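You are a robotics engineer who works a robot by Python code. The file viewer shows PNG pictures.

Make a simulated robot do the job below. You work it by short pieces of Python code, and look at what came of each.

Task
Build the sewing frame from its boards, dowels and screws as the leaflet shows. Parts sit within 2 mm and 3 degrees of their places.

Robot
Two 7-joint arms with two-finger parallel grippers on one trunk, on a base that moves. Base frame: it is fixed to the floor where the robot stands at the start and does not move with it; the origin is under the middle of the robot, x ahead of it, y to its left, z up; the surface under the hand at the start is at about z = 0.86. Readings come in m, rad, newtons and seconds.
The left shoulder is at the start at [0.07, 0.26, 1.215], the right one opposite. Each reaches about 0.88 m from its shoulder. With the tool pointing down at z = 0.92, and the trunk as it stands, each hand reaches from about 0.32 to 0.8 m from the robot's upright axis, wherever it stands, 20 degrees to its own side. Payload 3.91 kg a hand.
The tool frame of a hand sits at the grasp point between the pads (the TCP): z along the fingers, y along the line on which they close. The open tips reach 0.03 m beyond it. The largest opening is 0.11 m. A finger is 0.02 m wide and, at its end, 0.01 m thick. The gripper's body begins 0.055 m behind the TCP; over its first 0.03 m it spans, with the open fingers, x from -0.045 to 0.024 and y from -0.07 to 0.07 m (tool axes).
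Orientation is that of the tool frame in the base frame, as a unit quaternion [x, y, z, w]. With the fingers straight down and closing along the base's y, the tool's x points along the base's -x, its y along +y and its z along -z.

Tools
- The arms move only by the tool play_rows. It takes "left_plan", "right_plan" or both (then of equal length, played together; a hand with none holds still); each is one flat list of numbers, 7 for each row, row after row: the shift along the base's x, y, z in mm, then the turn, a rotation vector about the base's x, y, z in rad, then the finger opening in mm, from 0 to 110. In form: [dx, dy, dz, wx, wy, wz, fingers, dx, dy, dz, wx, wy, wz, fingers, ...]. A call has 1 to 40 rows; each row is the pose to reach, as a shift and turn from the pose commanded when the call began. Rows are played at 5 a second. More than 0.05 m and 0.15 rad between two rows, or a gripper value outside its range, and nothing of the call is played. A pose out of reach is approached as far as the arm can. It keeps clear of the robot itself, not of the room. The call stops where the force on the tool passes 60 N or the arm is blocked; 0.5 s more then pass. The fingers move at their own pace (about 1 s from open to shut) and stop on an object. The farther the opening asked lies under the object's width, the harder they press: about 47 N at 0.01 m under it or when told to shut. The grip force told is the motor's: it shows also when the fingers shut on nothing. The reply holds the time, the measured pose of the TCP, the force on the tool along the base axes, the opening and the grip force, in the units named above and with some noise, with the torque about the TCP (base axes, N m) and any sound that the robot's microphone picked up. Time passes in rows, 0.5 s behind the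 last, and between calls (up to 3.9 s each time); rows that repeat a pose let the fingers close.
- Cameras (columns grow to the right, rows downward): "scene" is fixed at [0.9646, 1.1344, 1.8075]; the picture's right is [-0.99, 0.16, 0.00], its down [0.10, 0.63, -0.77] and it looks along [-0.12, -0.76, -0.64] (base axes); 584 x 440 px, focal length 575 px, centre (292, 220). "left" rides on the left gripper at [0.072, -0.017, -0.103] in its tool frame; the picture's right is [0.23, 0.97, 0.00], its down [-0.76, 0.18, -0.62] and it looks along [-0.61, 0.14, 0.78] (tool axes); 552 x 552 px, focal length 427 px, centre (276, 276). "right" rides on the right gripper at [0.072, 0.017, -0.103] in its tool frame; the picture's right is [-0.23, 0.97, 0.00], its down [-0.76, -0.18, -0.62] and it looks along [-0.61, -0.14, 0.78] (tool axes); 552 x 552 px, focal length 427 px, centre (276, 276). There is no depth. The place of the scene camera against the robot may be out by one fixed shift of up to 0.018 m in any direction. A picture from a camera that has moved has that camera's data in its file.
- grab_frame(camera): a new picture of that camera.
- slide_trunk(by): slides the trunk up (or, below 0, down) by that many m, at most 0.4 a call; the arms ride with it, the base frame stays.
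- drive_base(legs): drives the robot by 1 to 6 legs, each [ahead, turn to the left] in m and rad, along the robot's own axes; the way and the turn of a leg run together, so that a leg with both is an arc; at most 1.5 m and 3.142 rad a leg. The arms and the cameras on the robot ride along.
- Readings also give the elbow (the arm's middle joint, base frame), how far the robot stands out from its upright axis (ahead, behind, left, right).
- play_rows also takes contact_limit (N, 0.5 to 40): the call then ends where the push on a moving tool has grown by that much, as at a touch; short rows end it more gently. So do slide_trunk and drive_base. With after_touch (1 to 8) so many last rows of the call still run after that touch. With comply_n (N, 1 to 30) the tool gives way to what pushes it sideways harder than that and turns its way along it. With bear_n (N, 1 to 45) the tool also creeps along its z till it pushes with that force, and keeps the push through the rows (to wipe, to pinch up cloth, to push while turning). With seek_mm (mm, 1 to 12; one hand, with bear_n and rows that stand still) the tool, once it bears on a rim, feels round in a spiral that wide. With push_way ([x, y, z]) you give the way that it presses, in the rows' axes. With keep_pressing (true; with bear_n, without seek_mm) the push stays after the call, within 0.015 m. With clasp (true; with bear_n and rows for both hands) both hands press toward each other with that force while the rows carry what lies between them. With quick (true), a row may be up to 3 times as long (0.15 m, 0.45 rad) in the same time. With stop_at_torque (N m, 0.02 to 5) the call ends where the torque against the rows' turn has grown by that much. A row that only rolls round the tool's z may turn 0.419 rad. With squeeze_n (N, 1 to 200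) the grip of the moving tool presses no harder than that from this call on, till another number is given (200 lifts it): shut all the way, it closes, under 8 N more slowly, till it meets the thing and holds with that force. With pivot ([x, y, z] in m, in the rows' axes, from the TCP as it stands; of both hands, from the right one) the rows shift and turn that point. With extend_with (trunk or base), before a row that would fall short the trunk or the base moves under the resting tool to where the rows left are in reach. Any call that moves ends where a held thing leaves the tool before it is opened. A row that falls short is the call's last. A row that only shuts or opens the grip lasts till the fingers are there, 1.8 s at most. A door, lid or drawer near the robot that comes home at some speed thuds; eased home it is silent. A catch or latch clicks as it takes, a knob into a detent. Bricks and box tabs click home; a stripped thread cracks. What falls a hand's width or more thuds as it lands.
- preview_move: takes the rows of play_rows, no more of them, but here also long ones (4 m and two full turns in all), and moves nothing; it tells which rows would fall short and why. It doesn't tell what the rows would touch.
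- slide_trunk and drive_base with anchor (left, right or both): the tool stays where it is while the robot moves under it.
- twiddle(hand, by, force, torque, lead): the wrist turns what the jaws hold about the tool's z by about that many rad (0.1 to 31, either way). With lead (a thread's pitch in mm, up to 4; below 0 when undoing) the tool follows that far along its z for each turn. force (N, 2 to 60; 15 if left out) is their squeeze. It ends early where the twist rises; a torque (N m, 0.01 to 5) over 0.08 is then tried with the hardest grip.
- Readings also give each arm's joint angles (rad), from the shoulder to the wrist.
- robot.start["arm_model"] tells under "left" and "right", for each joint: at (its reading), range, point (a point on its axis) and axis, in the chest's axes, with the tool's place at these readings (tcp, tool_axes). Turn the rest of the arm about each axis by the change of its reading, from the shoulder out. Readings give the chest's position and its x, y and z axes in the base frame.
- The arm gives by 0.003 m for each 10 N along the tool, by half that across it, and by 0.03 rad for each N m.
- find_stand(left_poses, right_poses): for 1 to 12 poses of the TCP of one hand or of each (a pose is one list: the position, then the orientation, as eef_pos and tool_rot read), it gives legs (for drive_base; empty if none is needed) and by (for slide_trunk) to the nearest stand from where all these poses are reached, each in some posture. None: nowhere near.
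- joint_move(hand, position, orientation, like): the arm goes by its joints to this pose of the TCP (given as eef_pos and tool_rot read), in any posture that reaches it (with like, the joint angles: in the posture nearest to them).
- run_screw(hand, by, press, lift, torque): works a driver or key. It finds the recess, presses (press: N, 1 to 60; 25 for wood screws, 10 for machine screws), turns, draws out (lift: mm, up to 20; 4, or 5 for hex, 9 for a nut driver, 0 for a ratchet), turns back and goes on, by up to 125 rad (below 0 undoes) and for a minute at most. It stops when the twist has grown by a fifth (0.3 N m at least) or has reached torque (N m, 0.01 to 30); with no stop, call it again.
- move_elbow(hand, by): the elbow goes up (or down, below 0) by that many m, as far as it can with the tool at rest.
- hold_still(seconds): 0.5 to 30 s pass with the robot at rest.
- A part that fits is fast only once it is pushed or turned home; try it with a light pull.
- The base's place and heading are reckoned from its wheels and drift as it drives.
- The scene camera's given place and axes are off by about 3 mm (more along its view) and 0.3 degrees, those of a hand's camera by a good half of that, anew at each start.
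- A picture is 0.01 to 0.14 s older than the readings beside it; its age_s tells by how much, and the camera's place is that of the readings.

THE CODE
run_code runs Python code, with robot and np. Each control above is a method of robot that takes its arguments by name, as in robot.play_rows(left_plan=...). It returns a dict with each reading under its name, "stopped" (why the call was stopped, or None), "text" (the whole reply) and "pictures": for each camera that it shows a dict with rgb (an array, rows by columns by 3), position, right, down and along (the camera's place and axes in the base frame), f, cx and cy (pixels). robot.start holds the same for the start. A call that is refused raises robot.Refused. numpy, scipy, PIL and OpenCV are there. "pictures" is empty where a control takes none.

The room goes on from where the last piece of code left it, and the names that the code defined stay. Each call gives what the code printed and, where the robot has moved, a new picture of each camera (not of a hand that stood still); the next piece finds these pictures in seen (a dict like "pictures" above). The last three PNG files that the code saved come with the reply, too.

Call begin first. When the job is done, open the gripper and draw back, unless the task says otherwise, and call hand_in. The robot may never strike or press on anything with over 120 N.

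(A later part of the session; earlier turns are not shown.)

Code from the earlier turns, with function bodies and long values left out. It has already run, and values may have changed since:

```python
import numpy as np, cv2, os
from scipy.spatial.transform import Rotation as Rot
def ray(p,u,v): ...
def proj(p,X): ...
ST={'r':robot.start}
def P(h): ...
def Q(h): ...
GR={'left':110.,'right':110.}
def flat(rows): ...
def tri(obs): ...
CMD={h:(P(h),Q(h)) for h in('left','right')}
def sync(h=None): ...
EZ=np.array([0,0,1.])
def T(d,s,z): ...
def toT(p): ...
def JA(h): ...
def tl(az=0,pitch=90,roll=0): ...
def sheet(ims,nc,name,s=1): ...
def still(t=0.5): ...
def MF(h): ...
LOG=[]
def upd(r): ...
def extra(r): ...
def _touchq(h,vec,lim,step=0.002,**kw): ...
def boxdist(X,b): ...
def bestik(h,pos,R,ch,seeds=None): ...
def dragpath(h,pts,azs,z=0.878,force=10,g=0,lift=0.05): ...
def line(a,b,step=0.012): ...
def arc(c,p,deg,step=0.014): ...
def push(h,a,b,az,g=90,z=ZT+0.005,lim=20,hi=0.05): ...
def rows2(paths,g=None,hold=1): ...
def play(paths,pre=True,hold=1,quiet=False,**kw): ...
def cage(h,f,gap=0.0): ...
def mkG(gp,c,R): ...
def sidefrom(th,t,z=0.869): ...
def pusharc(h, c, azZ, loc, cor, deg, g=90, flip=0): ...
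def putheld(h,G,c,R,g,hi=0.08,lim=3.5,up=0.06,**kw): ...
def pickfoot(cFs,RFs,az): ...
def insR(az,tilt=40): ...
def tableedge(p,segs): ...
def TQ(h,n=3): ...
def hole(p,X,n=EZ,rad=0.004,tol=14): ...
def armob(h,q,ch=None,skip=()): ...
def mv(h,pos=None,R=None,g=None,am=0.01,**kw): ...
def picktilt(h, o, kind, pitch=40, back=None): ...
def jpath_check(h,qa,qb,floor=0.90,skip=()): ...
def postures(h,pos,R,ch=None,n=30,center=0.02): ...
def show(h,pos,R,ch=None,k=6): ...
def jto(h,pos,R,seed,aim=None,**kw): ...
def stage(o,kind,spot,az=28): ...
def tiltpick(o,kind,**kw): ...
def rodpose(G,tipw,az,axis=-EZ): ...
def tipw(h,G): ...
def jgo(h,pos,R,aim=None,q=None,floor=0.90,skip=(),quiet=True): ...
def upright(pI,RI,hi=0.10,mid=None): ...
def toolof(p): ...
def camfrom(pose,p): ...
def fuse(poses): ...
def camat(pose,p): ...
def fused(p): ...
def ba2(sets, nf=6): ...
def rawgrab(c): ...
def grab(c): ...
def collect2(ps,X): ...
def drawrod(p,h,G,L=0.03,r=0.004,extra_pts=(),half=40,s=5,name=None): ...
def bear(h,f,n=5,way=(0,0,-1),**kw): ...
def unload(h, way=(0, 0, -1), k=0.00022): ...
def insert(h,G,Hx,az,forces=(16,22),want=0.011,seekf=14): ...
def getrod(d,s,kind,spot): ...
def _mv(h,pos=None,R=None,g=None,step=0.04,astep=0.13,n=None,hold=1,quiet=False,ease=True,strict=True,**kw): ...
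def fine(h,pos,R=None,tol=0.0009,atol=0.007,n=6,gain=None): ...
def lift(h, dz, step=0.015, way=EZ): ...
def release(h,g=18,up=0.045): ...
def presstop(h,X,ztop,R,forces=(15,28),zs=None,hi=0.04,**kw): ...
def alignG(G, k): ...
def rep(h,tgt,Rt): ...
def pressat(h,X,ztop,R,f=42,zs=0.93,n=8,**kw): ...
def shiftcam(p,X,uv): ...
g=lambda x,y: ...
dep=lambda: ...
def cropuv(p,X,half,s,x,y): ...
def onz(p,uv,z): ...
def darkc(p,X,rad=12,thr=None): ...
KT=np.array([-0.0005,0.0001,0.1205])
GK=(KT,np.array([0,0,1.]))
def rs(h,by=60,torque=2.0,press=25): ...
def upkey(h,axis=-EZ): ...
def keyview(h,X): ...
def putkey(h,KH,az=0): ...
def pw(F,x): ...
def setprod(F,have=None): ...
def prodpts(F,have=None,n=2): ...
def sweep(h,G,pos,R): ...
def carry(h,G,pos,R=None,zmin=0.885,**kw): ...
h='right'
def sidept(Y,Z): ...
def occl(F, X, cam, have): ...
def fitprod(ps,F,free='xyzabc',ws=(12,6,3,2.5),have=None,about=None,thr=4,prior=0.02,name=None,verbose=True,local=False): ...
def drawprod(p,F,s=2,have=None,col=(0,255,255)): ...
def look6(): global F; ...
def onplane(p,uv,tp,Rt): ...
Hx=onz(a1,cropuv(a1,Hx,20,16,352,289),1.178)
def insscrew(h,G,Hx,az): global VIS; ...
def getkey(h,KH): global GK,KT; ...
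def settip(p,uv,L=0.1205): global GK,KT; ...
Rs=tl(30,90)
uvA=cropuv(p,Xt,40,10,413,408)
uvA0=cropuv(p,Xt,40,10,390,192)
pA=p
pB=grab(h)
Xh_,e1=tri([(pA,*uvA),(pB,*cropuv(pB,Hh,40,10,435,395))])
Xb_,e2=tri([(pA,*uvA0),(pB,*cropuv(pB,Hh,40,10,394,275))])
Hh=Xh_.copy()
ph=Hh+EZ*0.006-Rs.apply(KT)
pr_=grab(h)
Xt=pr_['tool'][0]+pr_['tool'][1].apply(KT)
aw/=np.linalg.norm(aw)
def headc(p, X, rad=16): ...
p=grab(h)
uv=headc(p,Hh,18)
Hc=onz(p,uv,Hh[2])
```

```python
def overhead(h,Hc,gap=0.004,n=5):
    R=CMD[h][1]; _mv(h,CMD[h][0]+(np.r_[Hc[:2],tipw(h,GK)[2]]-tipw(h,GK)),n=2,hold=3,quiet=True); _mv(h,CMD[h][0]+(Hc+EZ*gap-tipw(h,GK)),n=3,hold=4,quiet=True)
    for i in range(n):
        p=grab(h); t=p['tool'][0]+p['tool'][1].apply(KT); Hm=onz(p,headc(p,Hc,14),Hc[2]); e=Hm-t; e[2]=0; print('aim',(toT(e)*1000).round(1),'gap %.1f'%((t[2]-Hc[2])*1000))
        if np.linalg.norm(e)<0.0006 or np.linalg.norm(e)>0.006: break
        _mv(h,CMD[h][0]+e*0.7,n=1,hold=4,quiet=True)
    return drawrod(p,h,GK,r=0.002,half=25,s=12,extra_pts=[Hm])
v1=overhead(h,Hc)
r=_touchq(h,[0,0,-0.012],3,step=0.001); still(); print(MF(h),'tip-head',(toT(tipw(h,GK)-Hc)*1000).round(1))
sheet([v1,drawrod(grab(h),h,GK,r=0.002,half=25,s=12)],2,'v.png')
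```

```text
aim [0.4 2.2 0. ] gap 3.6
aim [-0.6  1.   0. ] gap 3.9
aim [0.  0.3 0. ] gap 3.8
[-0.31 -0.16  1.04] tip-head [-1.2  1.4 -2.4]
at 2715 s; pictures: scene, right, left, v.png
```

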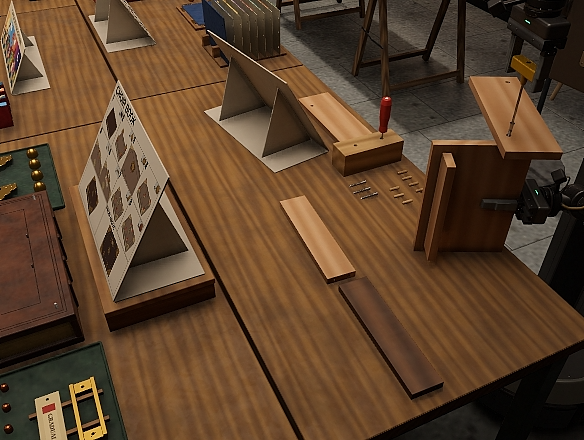

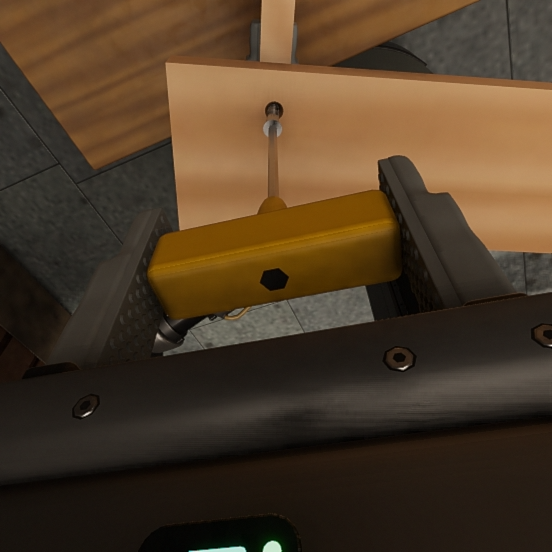

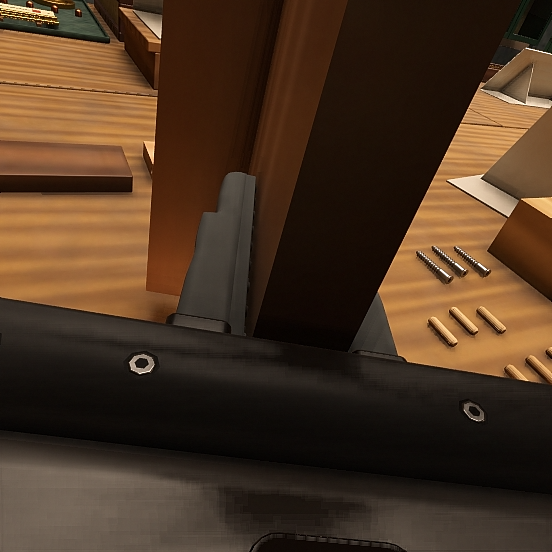

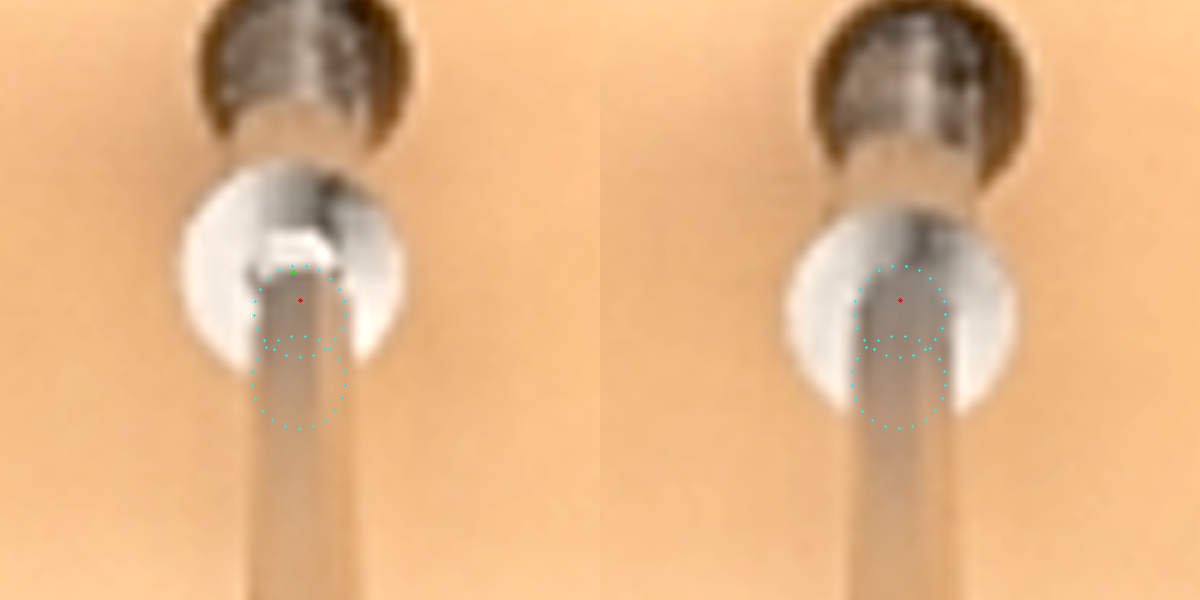

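```python
r=rs(h); keyview(h,Hx); print(MF('left'))
```

```text
['turned: 7.505'] stopped: None | adv -0.6 z [-0.025 -0.007 -1.   ] F [0.3, 0.1, -0.4] T [-0.01, 0.0, -0.02] J [ 2.33 -0.1  -1.9   1.25 -1.48  0.87  2.34]
tip-hole [ 0.2  1.  29.9]
[-0.56  0.52 -6.84]
at 2785 s; pictures: scene, right, left, v.png
```

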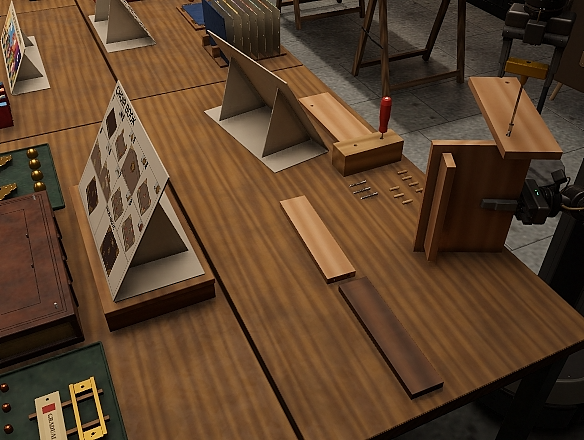

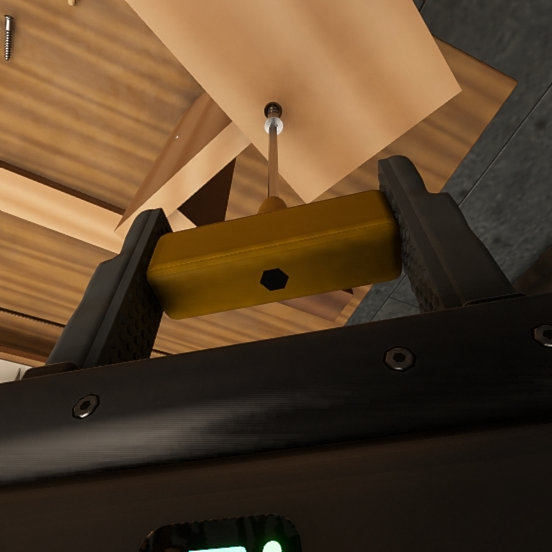

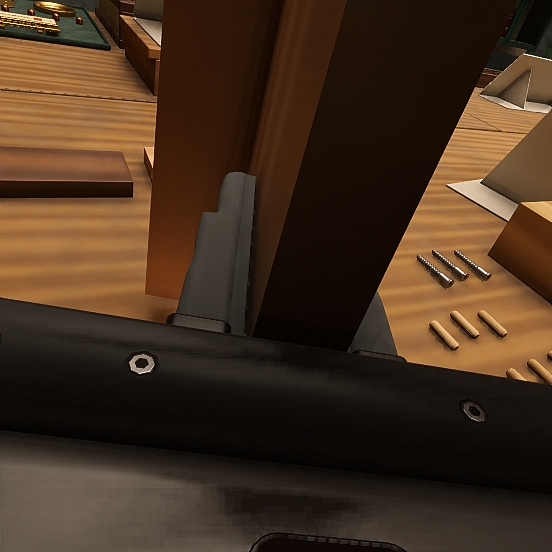

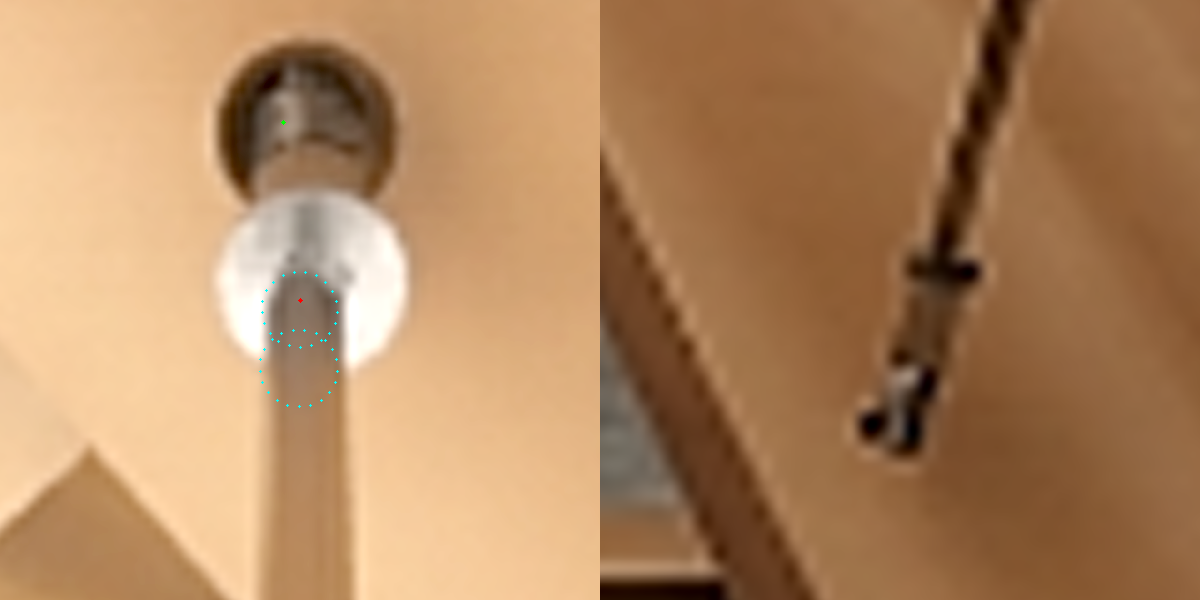

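```python
def drive_screw(h,Hx,done,n=3):
    for i in range(n):
        upkey(h); zt=tipw(h,GK)[2]; hz=Hx[2]+max(0,0.0305-done*0.003/(2*np.pi))
        if zt>hz+0.0005:
            p=grab(h); t=p['tool'][0]+p['tool'][1].apply(KT); Hm=onz(p,headc(p,np.r_[Hx[:2],hz],12),hz); e=Hm-t; e[2]=0; print('aim',(toT(e)*1000).round(1),'gap %.1f'%((t[2]-hz)*1000))
            if 0.001<np.linalg.norm(e)<0.005: _mv(h,CMD[h][0]+e*0.7,n=1,hold=4,quiet=True)
        r=rs(h); done+=r['turned']; print('done %.1f'%done,'tip %.1f'%((tipw(h,GK)[2]-Hx[2])*1000),'left',MF('left'))
        if r['stopped']: break
    keyview(h,Hx); return done,r
done,r=drive_screw(h,Hx,7.5,2)
```

```text
aim [-0.1  0.2  0. ] gap 3.1
['turned: 6.807'] stopped: None | adv 1.6 z [-0.032 -0.001 -0.999] F [0.2, -0.1, -0.5] T [-0.02, 0.0, -0.03] J [ 2.32 -0.1  -1.9   1.24 -1.48  0.86  2.4 ]
done 14.3 tip 28.6 left [-1.   0.9 -6. ]
aim [-0.4  1.1  0. ] gap 4.0
['turned: 3.316'] stopped: None | adv -0.4 z [-0.042 -0.024 -0.999] F [0.0, -0.1, -0.8] T [0.01, 0.02, -0.02] J [ 2.34 -0.13 -1.95  1.21 -1.48  0.91  2.24]
done 17.6 tip 26.2 left [ 0.3  1.2 -3.7]
tip-hole [ 0.1 -0.6 25.7]
at 2909 s; pictures: scene, right, v.png
```

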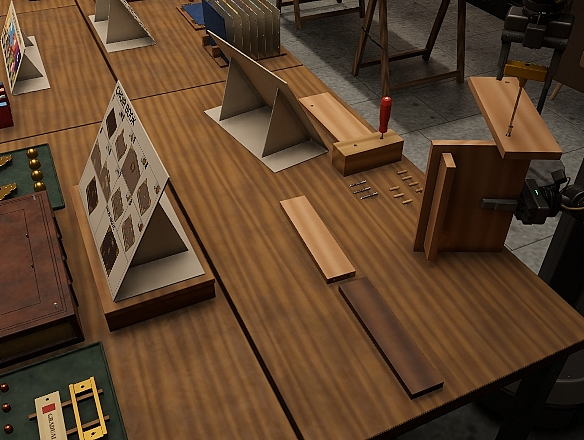

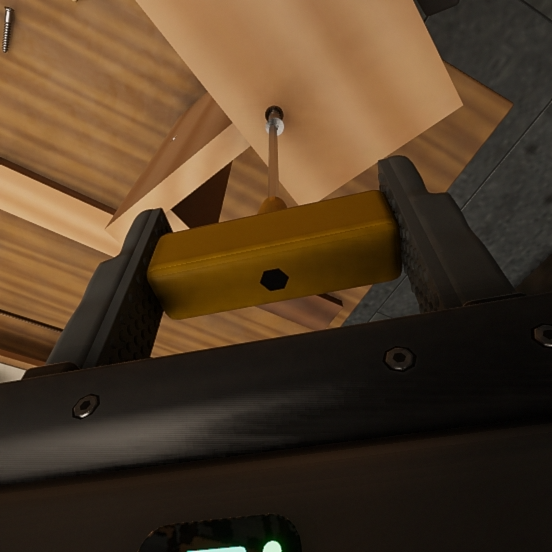

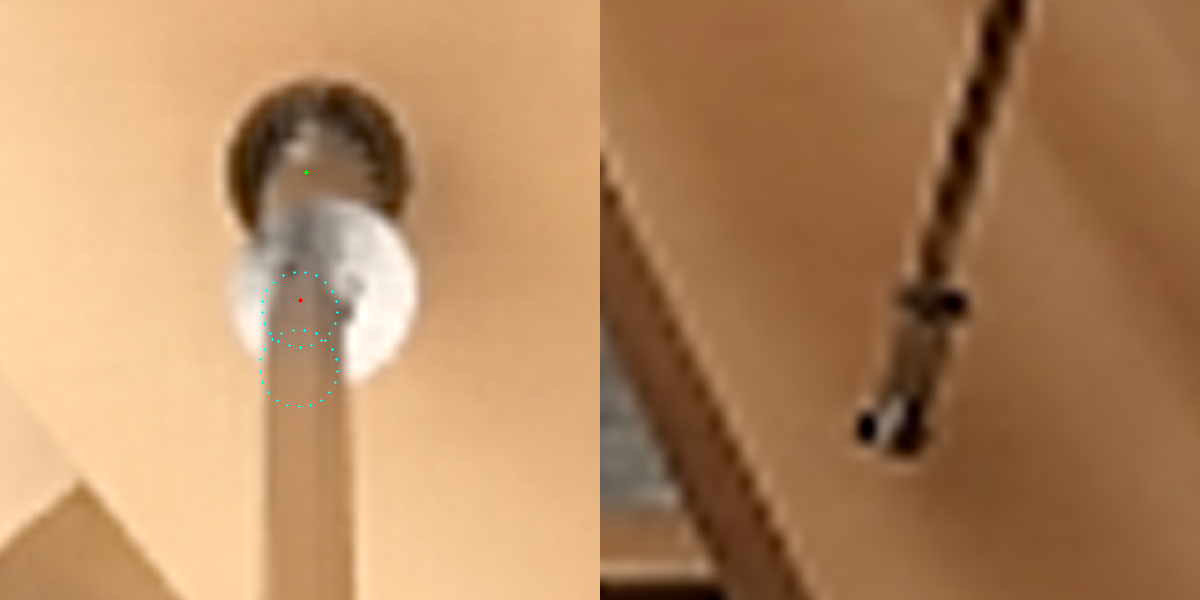

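```python
def rowsfrom(h,poses):
    p0,R0=CMD[h]; return [list((p-p0)*1000)+list((R*R0.inv()).as_rotvec())+[GR[h]] for p,R in poses]
def spin(h,ang,tip=None,da=0.14,hold=1,**kw):
    # turn about the key's tip, round the tool's z, in calls of under pi
    left=ang
    while abs(left)>1e-6:
        a=np.sign(left)*min(abs(left),abs(ang)/np.ceil(abs(ang)/2.9)); left-=a; p0,R0=CMD[h]; t0=p0+R0.apply(KT); n=int(np.ceil(abs(a)/da))
        ps=[(t0-(R0*Rot.from_rotvec([0,0,a*i/n])).apply(KT),R0*Rot.from_rotvec([0,0,a*i/n])) for i in range(1,n+1)]
        r=upd(robot.play_rows(**{h+'_plan':flat(rowsfrom(h,ps+[ps[-1]]*hold))},**kw))
        CMD[h]=ps[-1]
        if r['stopped'] or 'out of reach' in r['text']: print('spin:',r['stopped'],extra(r)); sync(h); return r
    return r
print(JA(h),toT(Q(h).apply([0,0,1])))
_mv(h,CMD[h][0]+EZ*0.004,n=2,hold=2,quiet=True); upkey(h)
spin(h,-4*np.pi/3); still(); print(JA(h),toT(Q(h).apply([0,0,1])),toT(tipw(h,GK)-Hx)*1000)
hz=Hx[2]+0.0305-done*0.003/(2*np.pi); p=grab(h); Hc=onz(p,headc(p,np.r_[Hx[:2],hz],14),hz)
v1=overhead(h,Hc,gap=0.003)
r=_touchq(h,[0,0,-0.012],3,step=0.001); still(); print(MF(h),'tip-head',(toT(tipw(h,GK)-Hc)*1000).round(1))
sheet([v1,drawrod(grab(h),h,GK,r=0.002,half=25,s=12)],2,'v.png')
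```

```text
[ 2.334 -0.133 -1.955  1.206 -1.48   0.911  2.244] [-0.0417 -0.024  -0.9988]
[ 2.553 -0.147 -2.3    1.443 -0.768  1.066 -1.491] [-0.0016 -0.0042 -1.    ] [ 0.0023 -0.5086 29.8134]
aim [-3.4  0.9  0. ] gap 2.8
aim [-0.   0.4  0. ] gap 4.0
[-0.46  0.59  0.55] tip-head [-1.2  0.1 -3.2]
at 2928 s; pictures: scene, right, left, v.png
```

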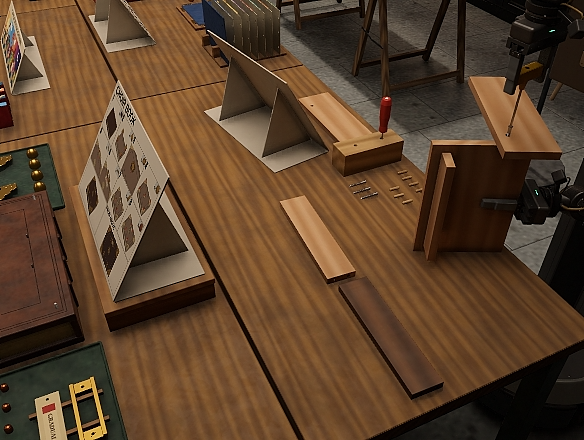

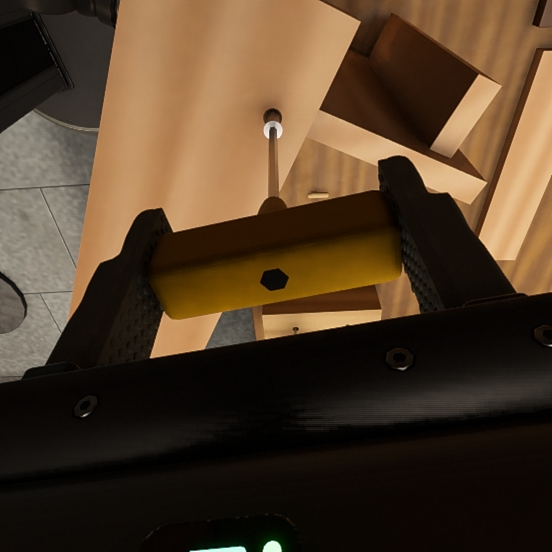

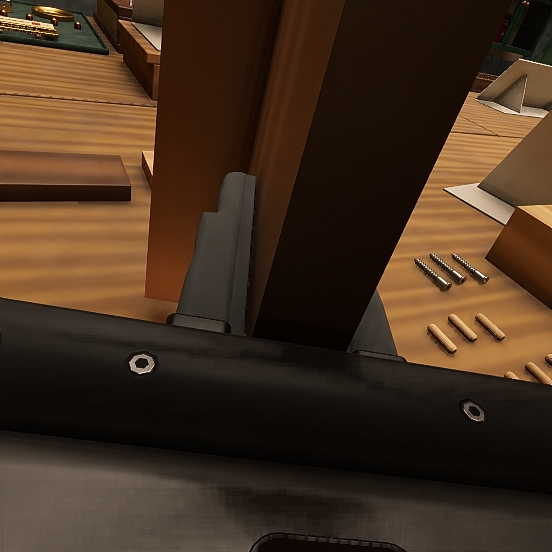

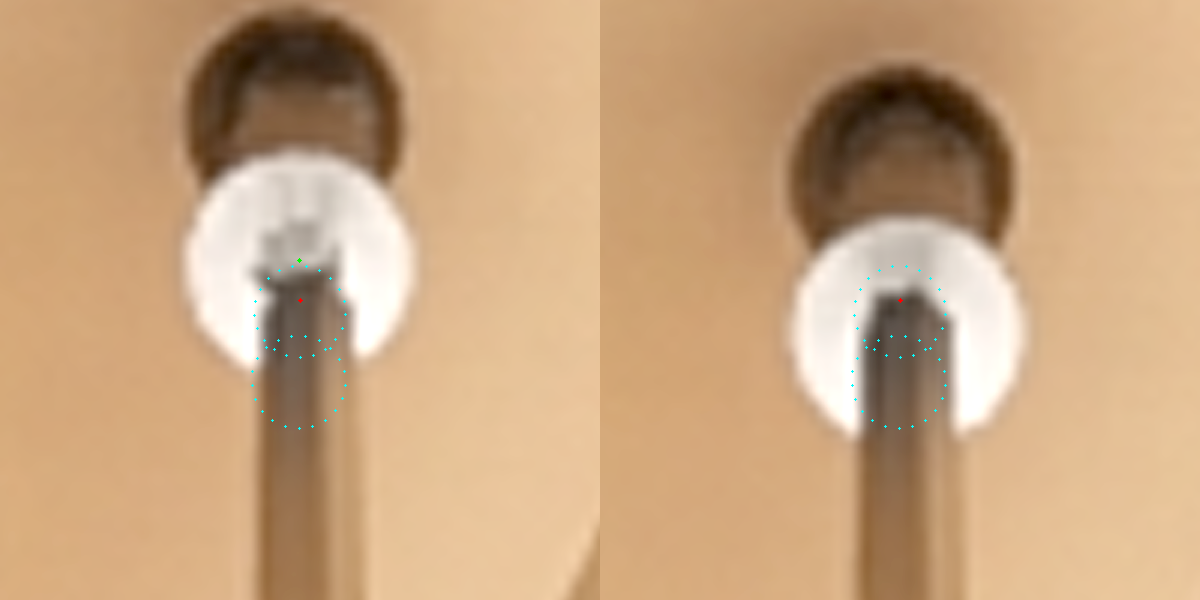

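```python
def spin(h,ang,lead=0.0,da=0.14,hold=1,**kw):
    left=ang; n_=np.ceil(abs(ang)/2.9); log=[]
    while abs(left)>1e-6:
        a=ang/n_; left-=a; p0,R0=CMD[h]; t0=p0+R0.apply(KT); n=int(np.ceil(abs(a)/da)); zz=R0.apply([0,0,1])
        ps=[(t0+zz*lead*a*i/n/(2*np.pi)-(R0*Rot.from_rotvec([0,0,a*i/n])).apply(KT),R0*Rot.from_rotvec([0,0,a*i/n])) for i in range(1,n+1)]
        r=upd(robot.play_rows(**{h+'_plan':flat(rowsfrom(h,ps+[ps[-1]]*hold))},**kw)); CMD[h]=ps[-1]
        log.append((round(float(np.array(r[h+'_wrist_torque'])@zz),2),toT(np.array(r[h+'_force'])).round(1).tolist()))
        if r['stopped'] or 'out of reach' in r['text']: print('spin:',r['stopped'],extra(r)); sync(h); break
    return log
z0=tipw(h,GK)[2]
_mv(h,CMD[h][0]-EZ*0.003,n=2,hold=1,quiet=True,strict=False) if False else None
c=CMD[h]; r=upd(robot.play_rows(right_plan=flat(rowsfrom(h,[(c[0]-EZ*0.002,c[1]),(c[0]-EZ*0.004,c[1])])))); CMD[h]=(c[0]-EZ*0.004,c[1]); print(r['right_force'])
print(spin(h,4*np.pi/3,lead=0.003)); still(); print((tipw(h,GK)[2]-z0)*1000,JA(h),MF(h)); done+=4.19
keyview(h,Hx)
```

```text
[-1.2, -0.1, 6.2]
[(-0.41, [0.9, -0.1, 10.2]), (-0.47, [-1.5, 0.2, 5.6])]
-1.1177792586700708 [ 2.398 -0.094 -2.03   1.379 -1.227  0.909  2.454] [-1.24 -0.66  6.62]
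tip-hole [ 1.   1.1 17.8]
at 2937 s; pictures: scene, right, left, v.png
```

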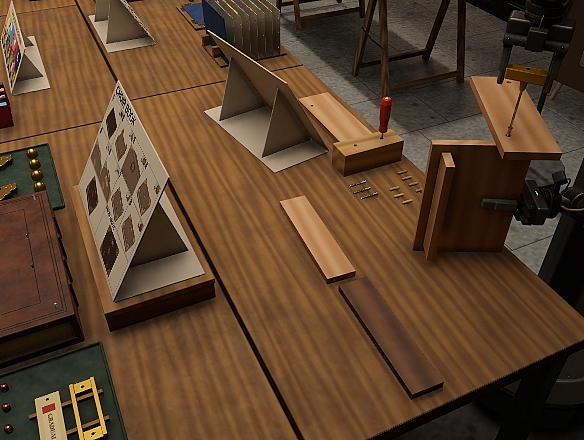

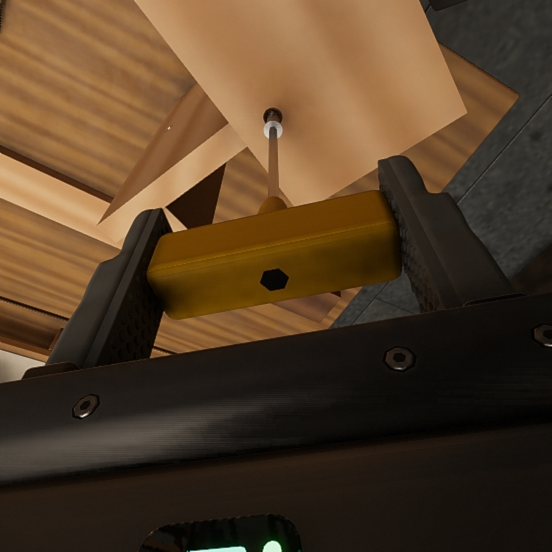

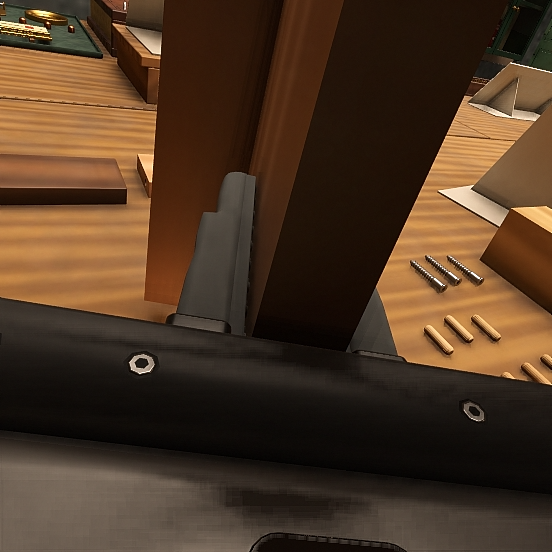

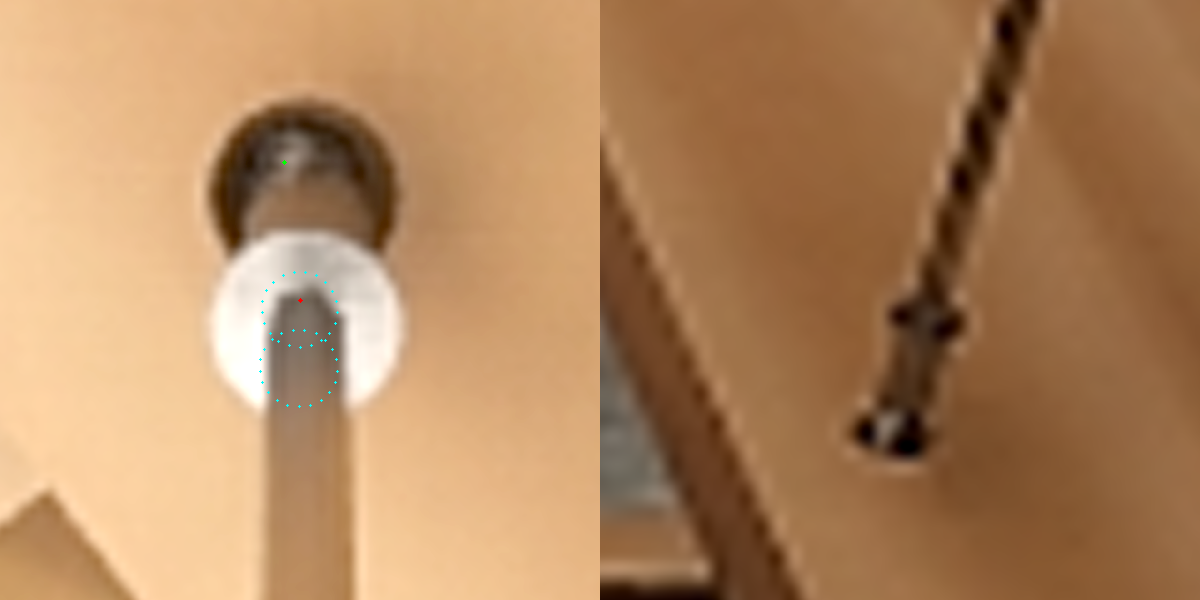

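```python
print('left',toT(P('left')),toT(Q('left').apply([0,0,1])),toT(Q('left').apply([1,0,0])),MF('left'),'cmd',toT(CMD['left'][0]),toT(CMD['left'][1].apply([0,0,1])))
def shift(h,v,n=2,hold=0):
    c=CMD[h]; v=np.array(v); r=upd(robot.play_rows(**{h+'_plan':flat(rowsfrom(h,[(c[0]+v*i/n,c[1]) for i in list(range(1,n+1))+[n]*hold]))})); CMD[h]=(c[0]+v,c[1]); return r
def cycle(h,Hx,n,stopat=0.003,ang=4*np.pi/3,ax=EZ):
    # starts and ends with the key pressed in the socket at the end of a stroke
    for i in range(n):
        still(); zin=tipw(h,GK)@ax; hz=zin+0.003; left=hz-Hx@ax
        if left<stopat+0.0008: break
        spin(h,-0.03,hold=0); shift(h,ax*(0.0075+(tipw(h,GK)-CMD[h][0]-CMD[h][1].apply(KT))@ax),n=3,hold=1)
        spin(h,-ang+0.03,hold=3); still(); CMD[h]=(P(h),CMD[h][1]); 
        Hc=Hx+ax*left
        for k in range(4):
            p=grab(h); t=p['tool'][0]+p['tool'][1].apply(KT); o_,d_=ray(p,*headc(p,Hc,12)); Hm=o_+d_*((Hc-o_)@ax)/(d_@ax); e=Hm-t; e-=ax*(e@ax)
            if np.linalg.norm(e)<0.0007 or np.linalg.norm(e)>0.005: break
            shift(h,e*0.75,n=1,hold=3)
        _touchq(h,-ax*0.014,3,step=0.0012); still(); got=hz-tipw(h,GK)@ax
        if got>0.0058: shift(h,ax*0.015); print('missed the head',got); return False
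        shift(h,-ax*0.004); a=min(ang,(left-stopat)/0.003*2*np.pi+0.3); lg=spin(h,a,lead=0.003)
        if a<ang: print('left %.1f'%(left*1000),lg,'short'); break
        print('left %.1f aim %.1f in %.1f'%(left*1000,np.linalg.norm(e)*1000,got*1000),lg)
    return True
cycle(h,Hx+EZ*0.001,4); keyview(h,Hx)
print('left',toT(P('left')),toT(Q('left').apply([0,0,1])),toT(Q('left').apply([1,0,0])),MF('left'))
```

```text
left [0.3654 0.1322 1.0115] [ 0.9087 -0.4149  0.0454] [-0.041   0.0195  0.999 ] [  1.47   0.93 -10.85] cmd [0.3651 0.1301 1.0089] [ 0.9121 -0.41    0.0049]
left 19.8 aim 0.2 in 3.1 [(-0.51, [0.4, -0.2, 8.9]), (-0.56, [-1.8, -1.9, 8.3])]
left 18.3 aim 0.5 in 0.2 [(-0.57, [1.3, -1.4, 3.4]), (-0.59, [0.4, -3.3, 1.6])]
left 16.7 aim 0.3 in 4.4 [(-0.67, [1.0, -0.9, 9.1]), (-0.71, [-1.6, -1.4, 8.3])]
left 13.6 aim 0.4 in 0.6 [(-0.69, [-0.0, -1.9, 7.8]), (-0.72, [0.2, -2.3, 3.4])]
tip-hole [ 1.1  2.7 10.2]
left [0.3644 0.1328 1.013 ] [ 0.8953 -0.4321  0.1082] [-0.0954  0.0512  0.9941] [-0.17  3.13 -8.54]
at 3028 s; pictures: scene, right, left, v.png
```

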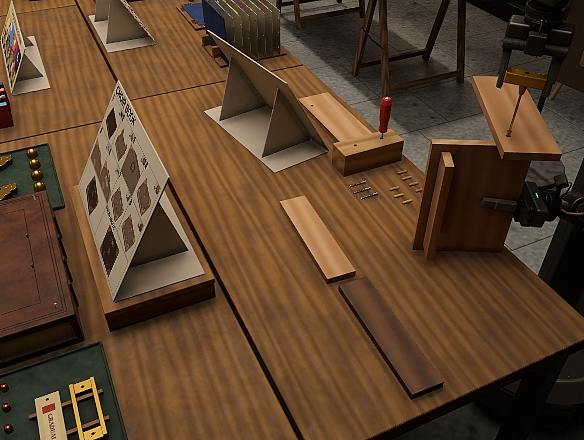

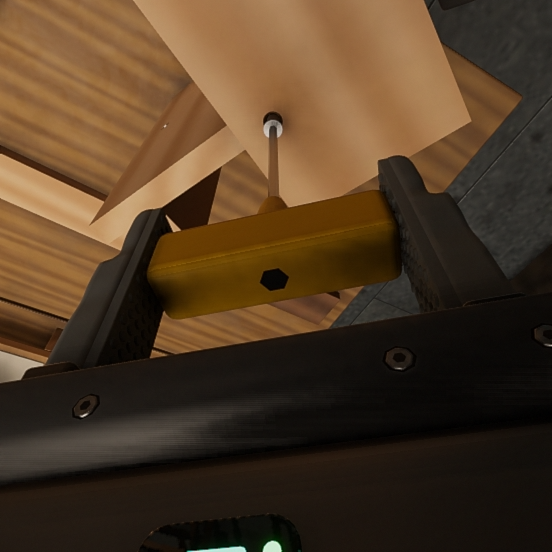

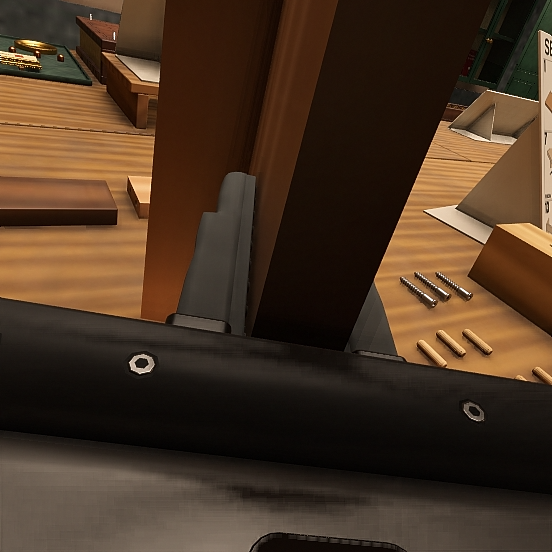

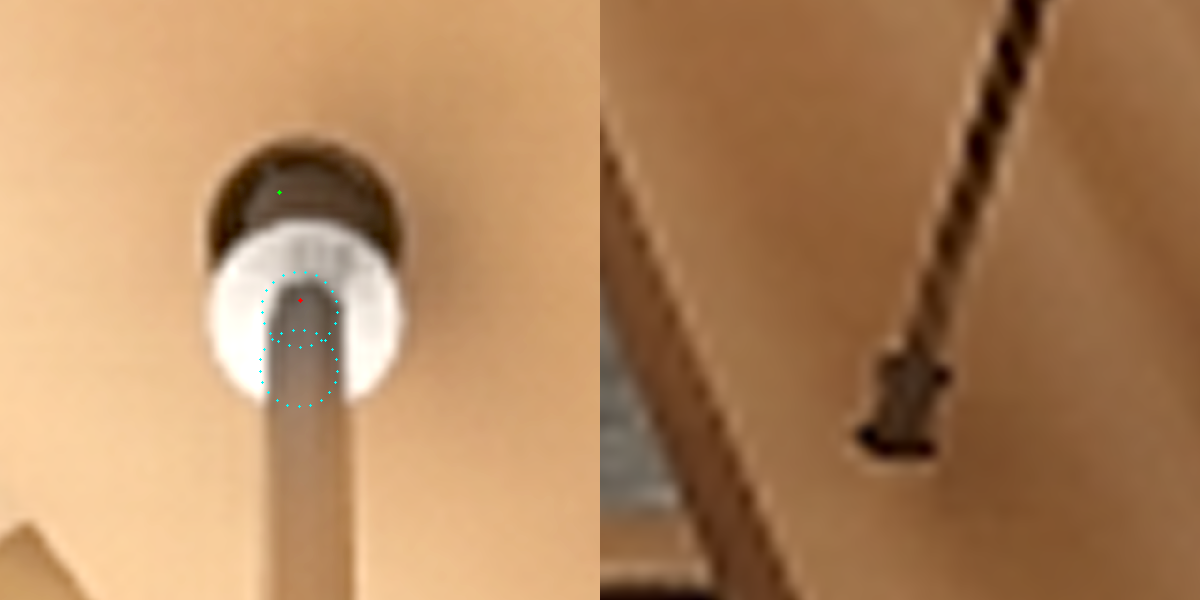

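```python
still(); zin=tipw(h,GK)[2]; spin(h,-0.03,hold=0); shift(h,EZ*0.014,n=3,hold=1)
sync('left'); print(MF('left'))
pL0=T(0.3651,0.1301,1.0095); RL0=tl(-24.2,0.3,0)
_mv('left',pL0,RL0,n=6,hold=3,quiet=True,strict=False); r=still(); print(toT(P('left')),toT(Q('left').apply([0,0,1])),MF('left'),ST['r']['left_wrist_torque'])
```

```text
[-2.5 -0.1 -9. ]
[0.3643 0.1284 1.0127] [ 0.9101 -0.4141  0.0137] [-3.44 -1.07 -0.95] [-0.06, -1.09, -0.25]
at 3033 s; pictures: scene, right, left
```

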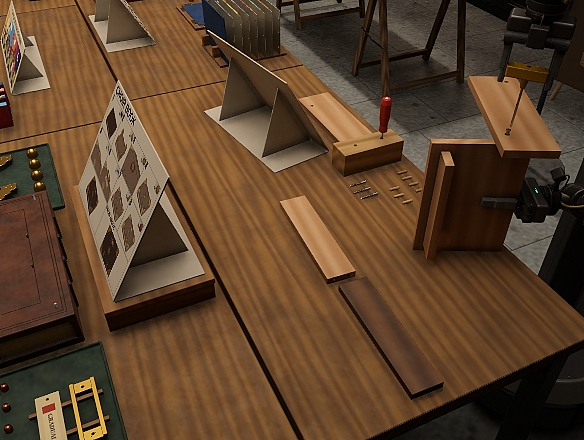

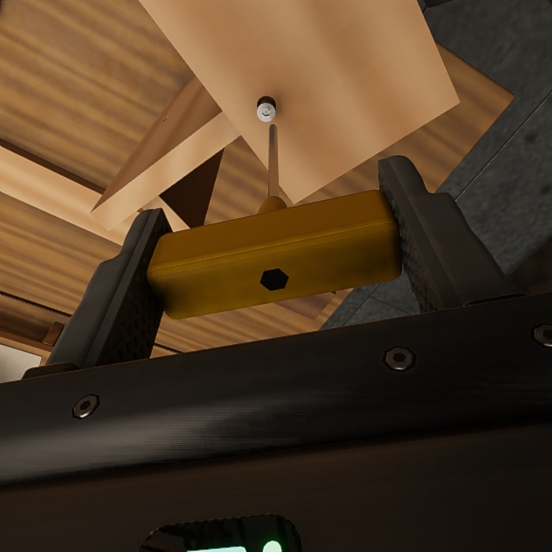

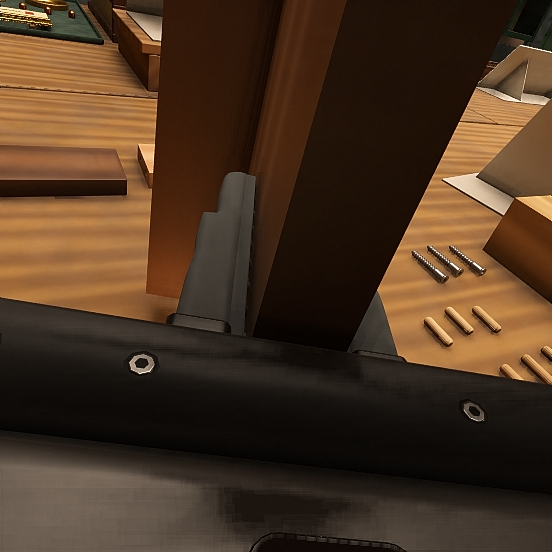

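```python
rows=[(l['t'],np.degrees(np.arcsin(Rot.from_quat(l['left_tool_rot']).apply([0,0,1])[2])),l['left_eef_pos'][2],l['left_force'][2],l['left_wrist_torque'][1],l['chest position'][2]) for l in LOG if l.get('t',0)>2550 and 'left_tool_rot' in l]
for r_ in rows[::max(1,len(rows)//70)]: print('%.0f p %.2f z %.4f F %.1f T %.2f ch %.4f'%r_)
```

```text
2550 p 0.29 z 1.0103 F -10.6 T 0.25 ch 1.3133
2551 p 0.22 z 1.0103 F -11.7 T 0.20 ch 1.3133
2553 p 0.44 z 1.0092 F 1.3 T 0.06 ch 1.3144
2558 p 0.45 z 1.0092 F 1.1 T -0.21 ch 1.3133
2562 p 0.45 z 1.0092 F 1.2 T -0.02 ch 1.3137
2566 p 0.45 z 1.0092 F 2.2 T -0.10 ch 1.3141
2568 p 0.45 z 1.0092 F 1.4 T -0.19 ch 1.3141
2571 p 0.46 z 1.0092 F 0.7 T -0.31 ch 1.3141
2574 p 0.53 z 1.0092 F 0.8 T -0.32 ch 1.3142
2576 p 0.52 z 1.0092 F 1.6 T 0.09 ch 1.3137
2578 p 0.44 z 1.0092 F 1.3 T -0.11 ch 1.3138
2579 p 0.52 z 1.0092 F 0.9 T -0.05 ch 1.3137
2581 p 0.61 z 1.0091 F 0.9 T 0.42 ch 1.3137
2584 p 0.70 z 1.0108 F 3.8 T 1.21 ch 1.3137
2590 p 0.63 z 1.0107 F 0.9 T 0.34 ch 1.3135
2593 p 0.54 z 1.0108 F 0.1 T -0.08 ch 1.3122
2595 p 0.54 z 1.0107 F 4.4 T 1.16 ch 1.3122
2598 p 0.78 z 1.0107 F -1.1 T -0.51 ch 1.3114
2600 p 0.70 z 1.0107 F -1.3 T -0.73 ch 1.3115
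2602 p 0.79 z 1.0107 F -1.7 T -0.91 ch 1.3115
2605 p 0.78 z 1.0106 F -0.9 T -0.71 ch 1.3115
2607 p 0.78 z 1.0107 F 2.3 T 0.72 ch 1.3115
2609 p 0.62 z 1.0108 F 1.1 T 0.14 ch 1.3115
2612 p 0.78 z 1.0107 F 0.4 T -0.33 ch 1.3115
2614 p 0.62 z 1.0090 F 1.5 T 0.08 ch 1.3137
2619 p 0.70 z 1.0090 F 1.1 T -0.29 ch 1.3140
2621 p 0.71 z 1.0090 F 2.4 T -0.24 ch 1.3137
2623 p 0.70 z 1.0090 F 1.5 T 0.34 ch 1.3137
2625 p 0.78 z 1.0090 F 1.8 T 0.07 ch 1.3137
2629 p 0.54 z 1.0098 F 5.0 T 1.14 ch 1.3137
2635 p 0.79 z 1.0098 F 2.0 T 0.82 ch 1.3137
2699 p 0.56 z 1.0099 F 0.6 T -0.10 ch 1.3136
2700 p 0.72 z 1.0099 F 0.1 T 0.00 ch 1.3136
2702 p 0.55 z 1.0099 F 0.6 T 0.09 ch 1.3136
2704 p 0.56 z 1.0099 F 1.1 T 0.04 ch 1.3136
2708 p 0.64 z 1.0099 F 1.6 T 0.06 ch 1.3136
2710 p 0.56 z 1.0099 F 1.6 T 0.20 ch 1.3136
2711 p 0.64 z 1.0099 F 0.3 T -0.20 ch 1.3136
2714 p 0.65 z 1.0099 F -3.7 T 0.72 ch 1.3135
2715 p 0.73 z 1.0100 F -5.3 T 0.61 ch 1.3137
2785 p 1.45 z 1.0108 F -3.7 T 0.48 ch 1.3135
2788 p 1.52 z 1.0108 F -4.9 T -0.20 ch 1.3140
2850 p 1.45 z 1.0111 F -3.9 T -0.68 ch 1.3132
2852 p 1.61 z 1.0111 F -4.1 T -0.62 ch 1.3136
2909 p 1.69 z 1.0113 F -3.5 T -0.20 ch 1.3129
2912 p 1.70 z 1.0112 F -3.2 T -0.68 ch 1.3114
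2918 p 1.70 z 1.0112 F -1.0 T -0.26 ch 1.3140
2920 p 1.86 z 1.0112 F -3.8 T -1.12 ch 1.3140
2923 p 1.78 z 1.0112 F -4.0 T -1.06 ch 1.3140
2924 p 1.78 z 1.0112 F -0.1 T 0.56 ch 1.3140
2927 p 1.86 z 1.0112 F -4.8 T 0.48 ch 1.3140
2928 p 1.95 z 1.0113 F -4.8 T 0.16 ch 1.3140
2933 p 2.34 z 1.0114 F -7.9 T 0.25 ch 1.3132
2937 p 2.52 z 1.0115 F -11.1 T -0.52 ch 1.3130
2938 p 2.52 z 1.0115 F -9.3 T 0.65 ch 1.3130
2939 p 2.60 z 1.0116 F -7.9 T -0.18 ch 1.3135
2947 p 2.77 z 1.0116 F -8.5 T -0.17 ch 1.3136
2948 p 2.76 z 1.0116 F -8.4 T -0.18 ch 1.3136
2951 p 2.83 z 1.0134 F -9.5 T 0.70 ch 1.3136
2955 p 3.64 z 1.0119 F -4.2 T 1.06 ch 1.3142
2959 p 3.67 z 1.0106 F -8.3 T -0.12 ch 1.3136
2961 p 3.75 z 1.0122 F -7.4 T -0.13 ch 1.3135
2968 p 3.57 z 1.0122 F -7.3 T -0.82 ch 1.3124
2970 p 3.82 z 1.0122 F -6.5 T -0.35 ch 1.3124
2971 p 3.65 z 1.0122 F -6.5 T -0.85 ch 1.3124
2973 p 3.73 z 1.0122 F -6.0 T -0.37 ch 1.3124
2975 p 3.73 z 1.0122 F -4.1 T 0.94 ch 1.3124
2979 p 4.54 z 1.0124 F -8.6 T -0.02 ch 1.3131
2983 p 4.56 z 1.0119 F -9.5 T -0.07 ch 1.3118
2985 p 4.48 z 1.0130 F -9.4 T -0.13 ch 1.3118
2992 p 4.47 z 1.0130 F -9.1 T -0.14 ch 1.3118
2993 p 4.64 z 1.0129 F -8.9 T -0.15 ch 1.3118
2995 p 4.48 z 1.0111 F -8.4 T -0.15 ch 1.3118
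2998 p 4.96 z 1.0125 F -7.4 T 0.67 ch 1.3118
3002 p 5.29 z 1.0127 F -9.6 T -0.01 ch 1.3119
3006 p 5.38 z 1.0122 F -9.9 T 0.18 ch 1.3119
3008 p 5.40 z 1.0125 F -9.1 T -0.10 ch 1.3119
3015 p 5.40 z 1.0124 F -9.7 T -0.14 ch 1.3121
3016 p 5.39 z 1.0124 F -8.4 T -0.16 ch 1.3121
3017 p 5.39 z 1.0124 F -8.1 T -0.10 ch 1.3121
3020 p 5.39 z 1.0124 F -10.6 T 0.14 ch 1.3121
3024 p 6.13 z 1.0130 F -8.2 T 0.14 ch 1.3116
3028 p 6.21 z 1.0130 F -8.7 T 0.07 ch 1.3119
3029 p 6.13 z 1.0130 F -9.7 T 0.08 ch 1.3119
3033 p 0.78 z 1.0124 F -1.2 T -1.14 ch 1.3144
at 3033 s; pictures: none, as the robot has not moved
```

```python
def strokes(h,Hx,left,n,stopat=0.003,ang=4*np.pi/3,ax=EZ,back=True,between=None):
    # starts and ends with the key drawn out; left = head height over the face
    for i in range(n):
        if left<stopat+0.0008: break
        if between: between()
        if back or i>0: spin(h,-ang+0.03,hold=3)
        still(); CMD[h]=(P(h),CMD[h][1]); hz=Hx@ax+left; gap=tipw(h,GK)@ax-hz
        if abs(gap-0.004)>0.0015: shift(h,-ax*(gap-0.004),n=2,hold=2)
        Hc=Hx+ax*left
        for k in range(5):
            p=grab(h); t=p['tool'][0]+p['tool'][1].apply(KT); o_,d_=ray(p,*headc(p,Hc,15)); Hm=o_+d_*((Hc-o_)@ax)/(d_@ax); e=Hm-t; e-=ax*(e@ax)
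            if np.linalg.norm(e)<0.0007 or np.linalg.norm(e)>0.008: break
            shift(h,e*0.75,n=1,hold=3)
        if np.linalg.norm(e)>0.002: print('no aim',e); return left
        _touchq(h,-ax*0.014,3,step=0.0012); still(); got=hz-tipw(h,GK)@ax
        if got>0.0058: shift(h,ax*0.015); print('missed the head',got); return left
        shift(h,-ax*(0.004+max(0,0.0028-got))); a=min(ang,(left-stopat)/0.003*2*np.pi+0.3); lg=spin(h,a,lead=0.003); still()
        new=tipw(h,GK)@ax+0.003-Hx@ax; print('left %.1f aim %.1f in %.1f -> %.1f'%(left*1000,np.linalg.norm(e)*1000,got*1000,new*1000),lg)
        left=0.5*(new+left-a*0.003/(2*np.pi))
        spin(h,-0.03,hold=0); shift(h,ax*(0.0075+(tipw(h,GK)-CMD[h][0]-CMD[h][1].apply(KT))@ax),n=3,hold=1)
        if a<ang: break
    return left
def relevel():
    if (Q('left')*RL0.inv()).magnitude()>0.03:
        sync('left'); _mv('left',pL0,RL0,n=4,hold=2,quiet=True,strict=False)
left=strokes(h,Hx+EZ*0.001,zin+0.003-Hx[2]-0.001,6,between=relevel); keyview(h,Hx); print(left,toT(Q('left').apply([0,0,1])),MF('left'))
```

```text
left 12.1 aim 0.4 in 3.1 -> 9.9 [(-0.75, [-0.5, -2.6, 10.4]), (-0.82, [-0.9, -2.4, 8.7])]
left 10.0 aim 0.7 in 0.3 -> 11.7 [(-0.07, [-1.2, 0.4, 19.2]), (-0.05, [0.6, -1.0, 19.4])]
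left 9.9 aim 0.6 in 0.4 -> 8.5 [(-0.84, [0.5, -2.4, 8.3]), (-0.84, [0.8, -2.4, 8.1])]
left 8.2 aim 0.7 in -0.0 -> 9.6 [(-0.14, [-1.4, -0.1, 16.1]), (-0.06, [-0.8, -0.2, 18.0])]
left 7.9 aim 0.3 in 2.1 -> 6.5 [(-0.87, [0.7, -3.8, 12.3]), (-0.94, [-0.8, -2.5, 11.0])]
left 6.2 aim 0.2 in 3.2 -> 3.8 [(-0.95, [1.1, -1.3, 11.3]), (-0.98, [-1.4, -2.2, 8.8])]
tip-hole [-0.5  4.   9.3]
0.0040043030695538035 [ 0.9108 -0.4128  0.0023] [-0.88 -1.07 -9.97]
at 3183 s; pictures: scene, right, left, v.png
```

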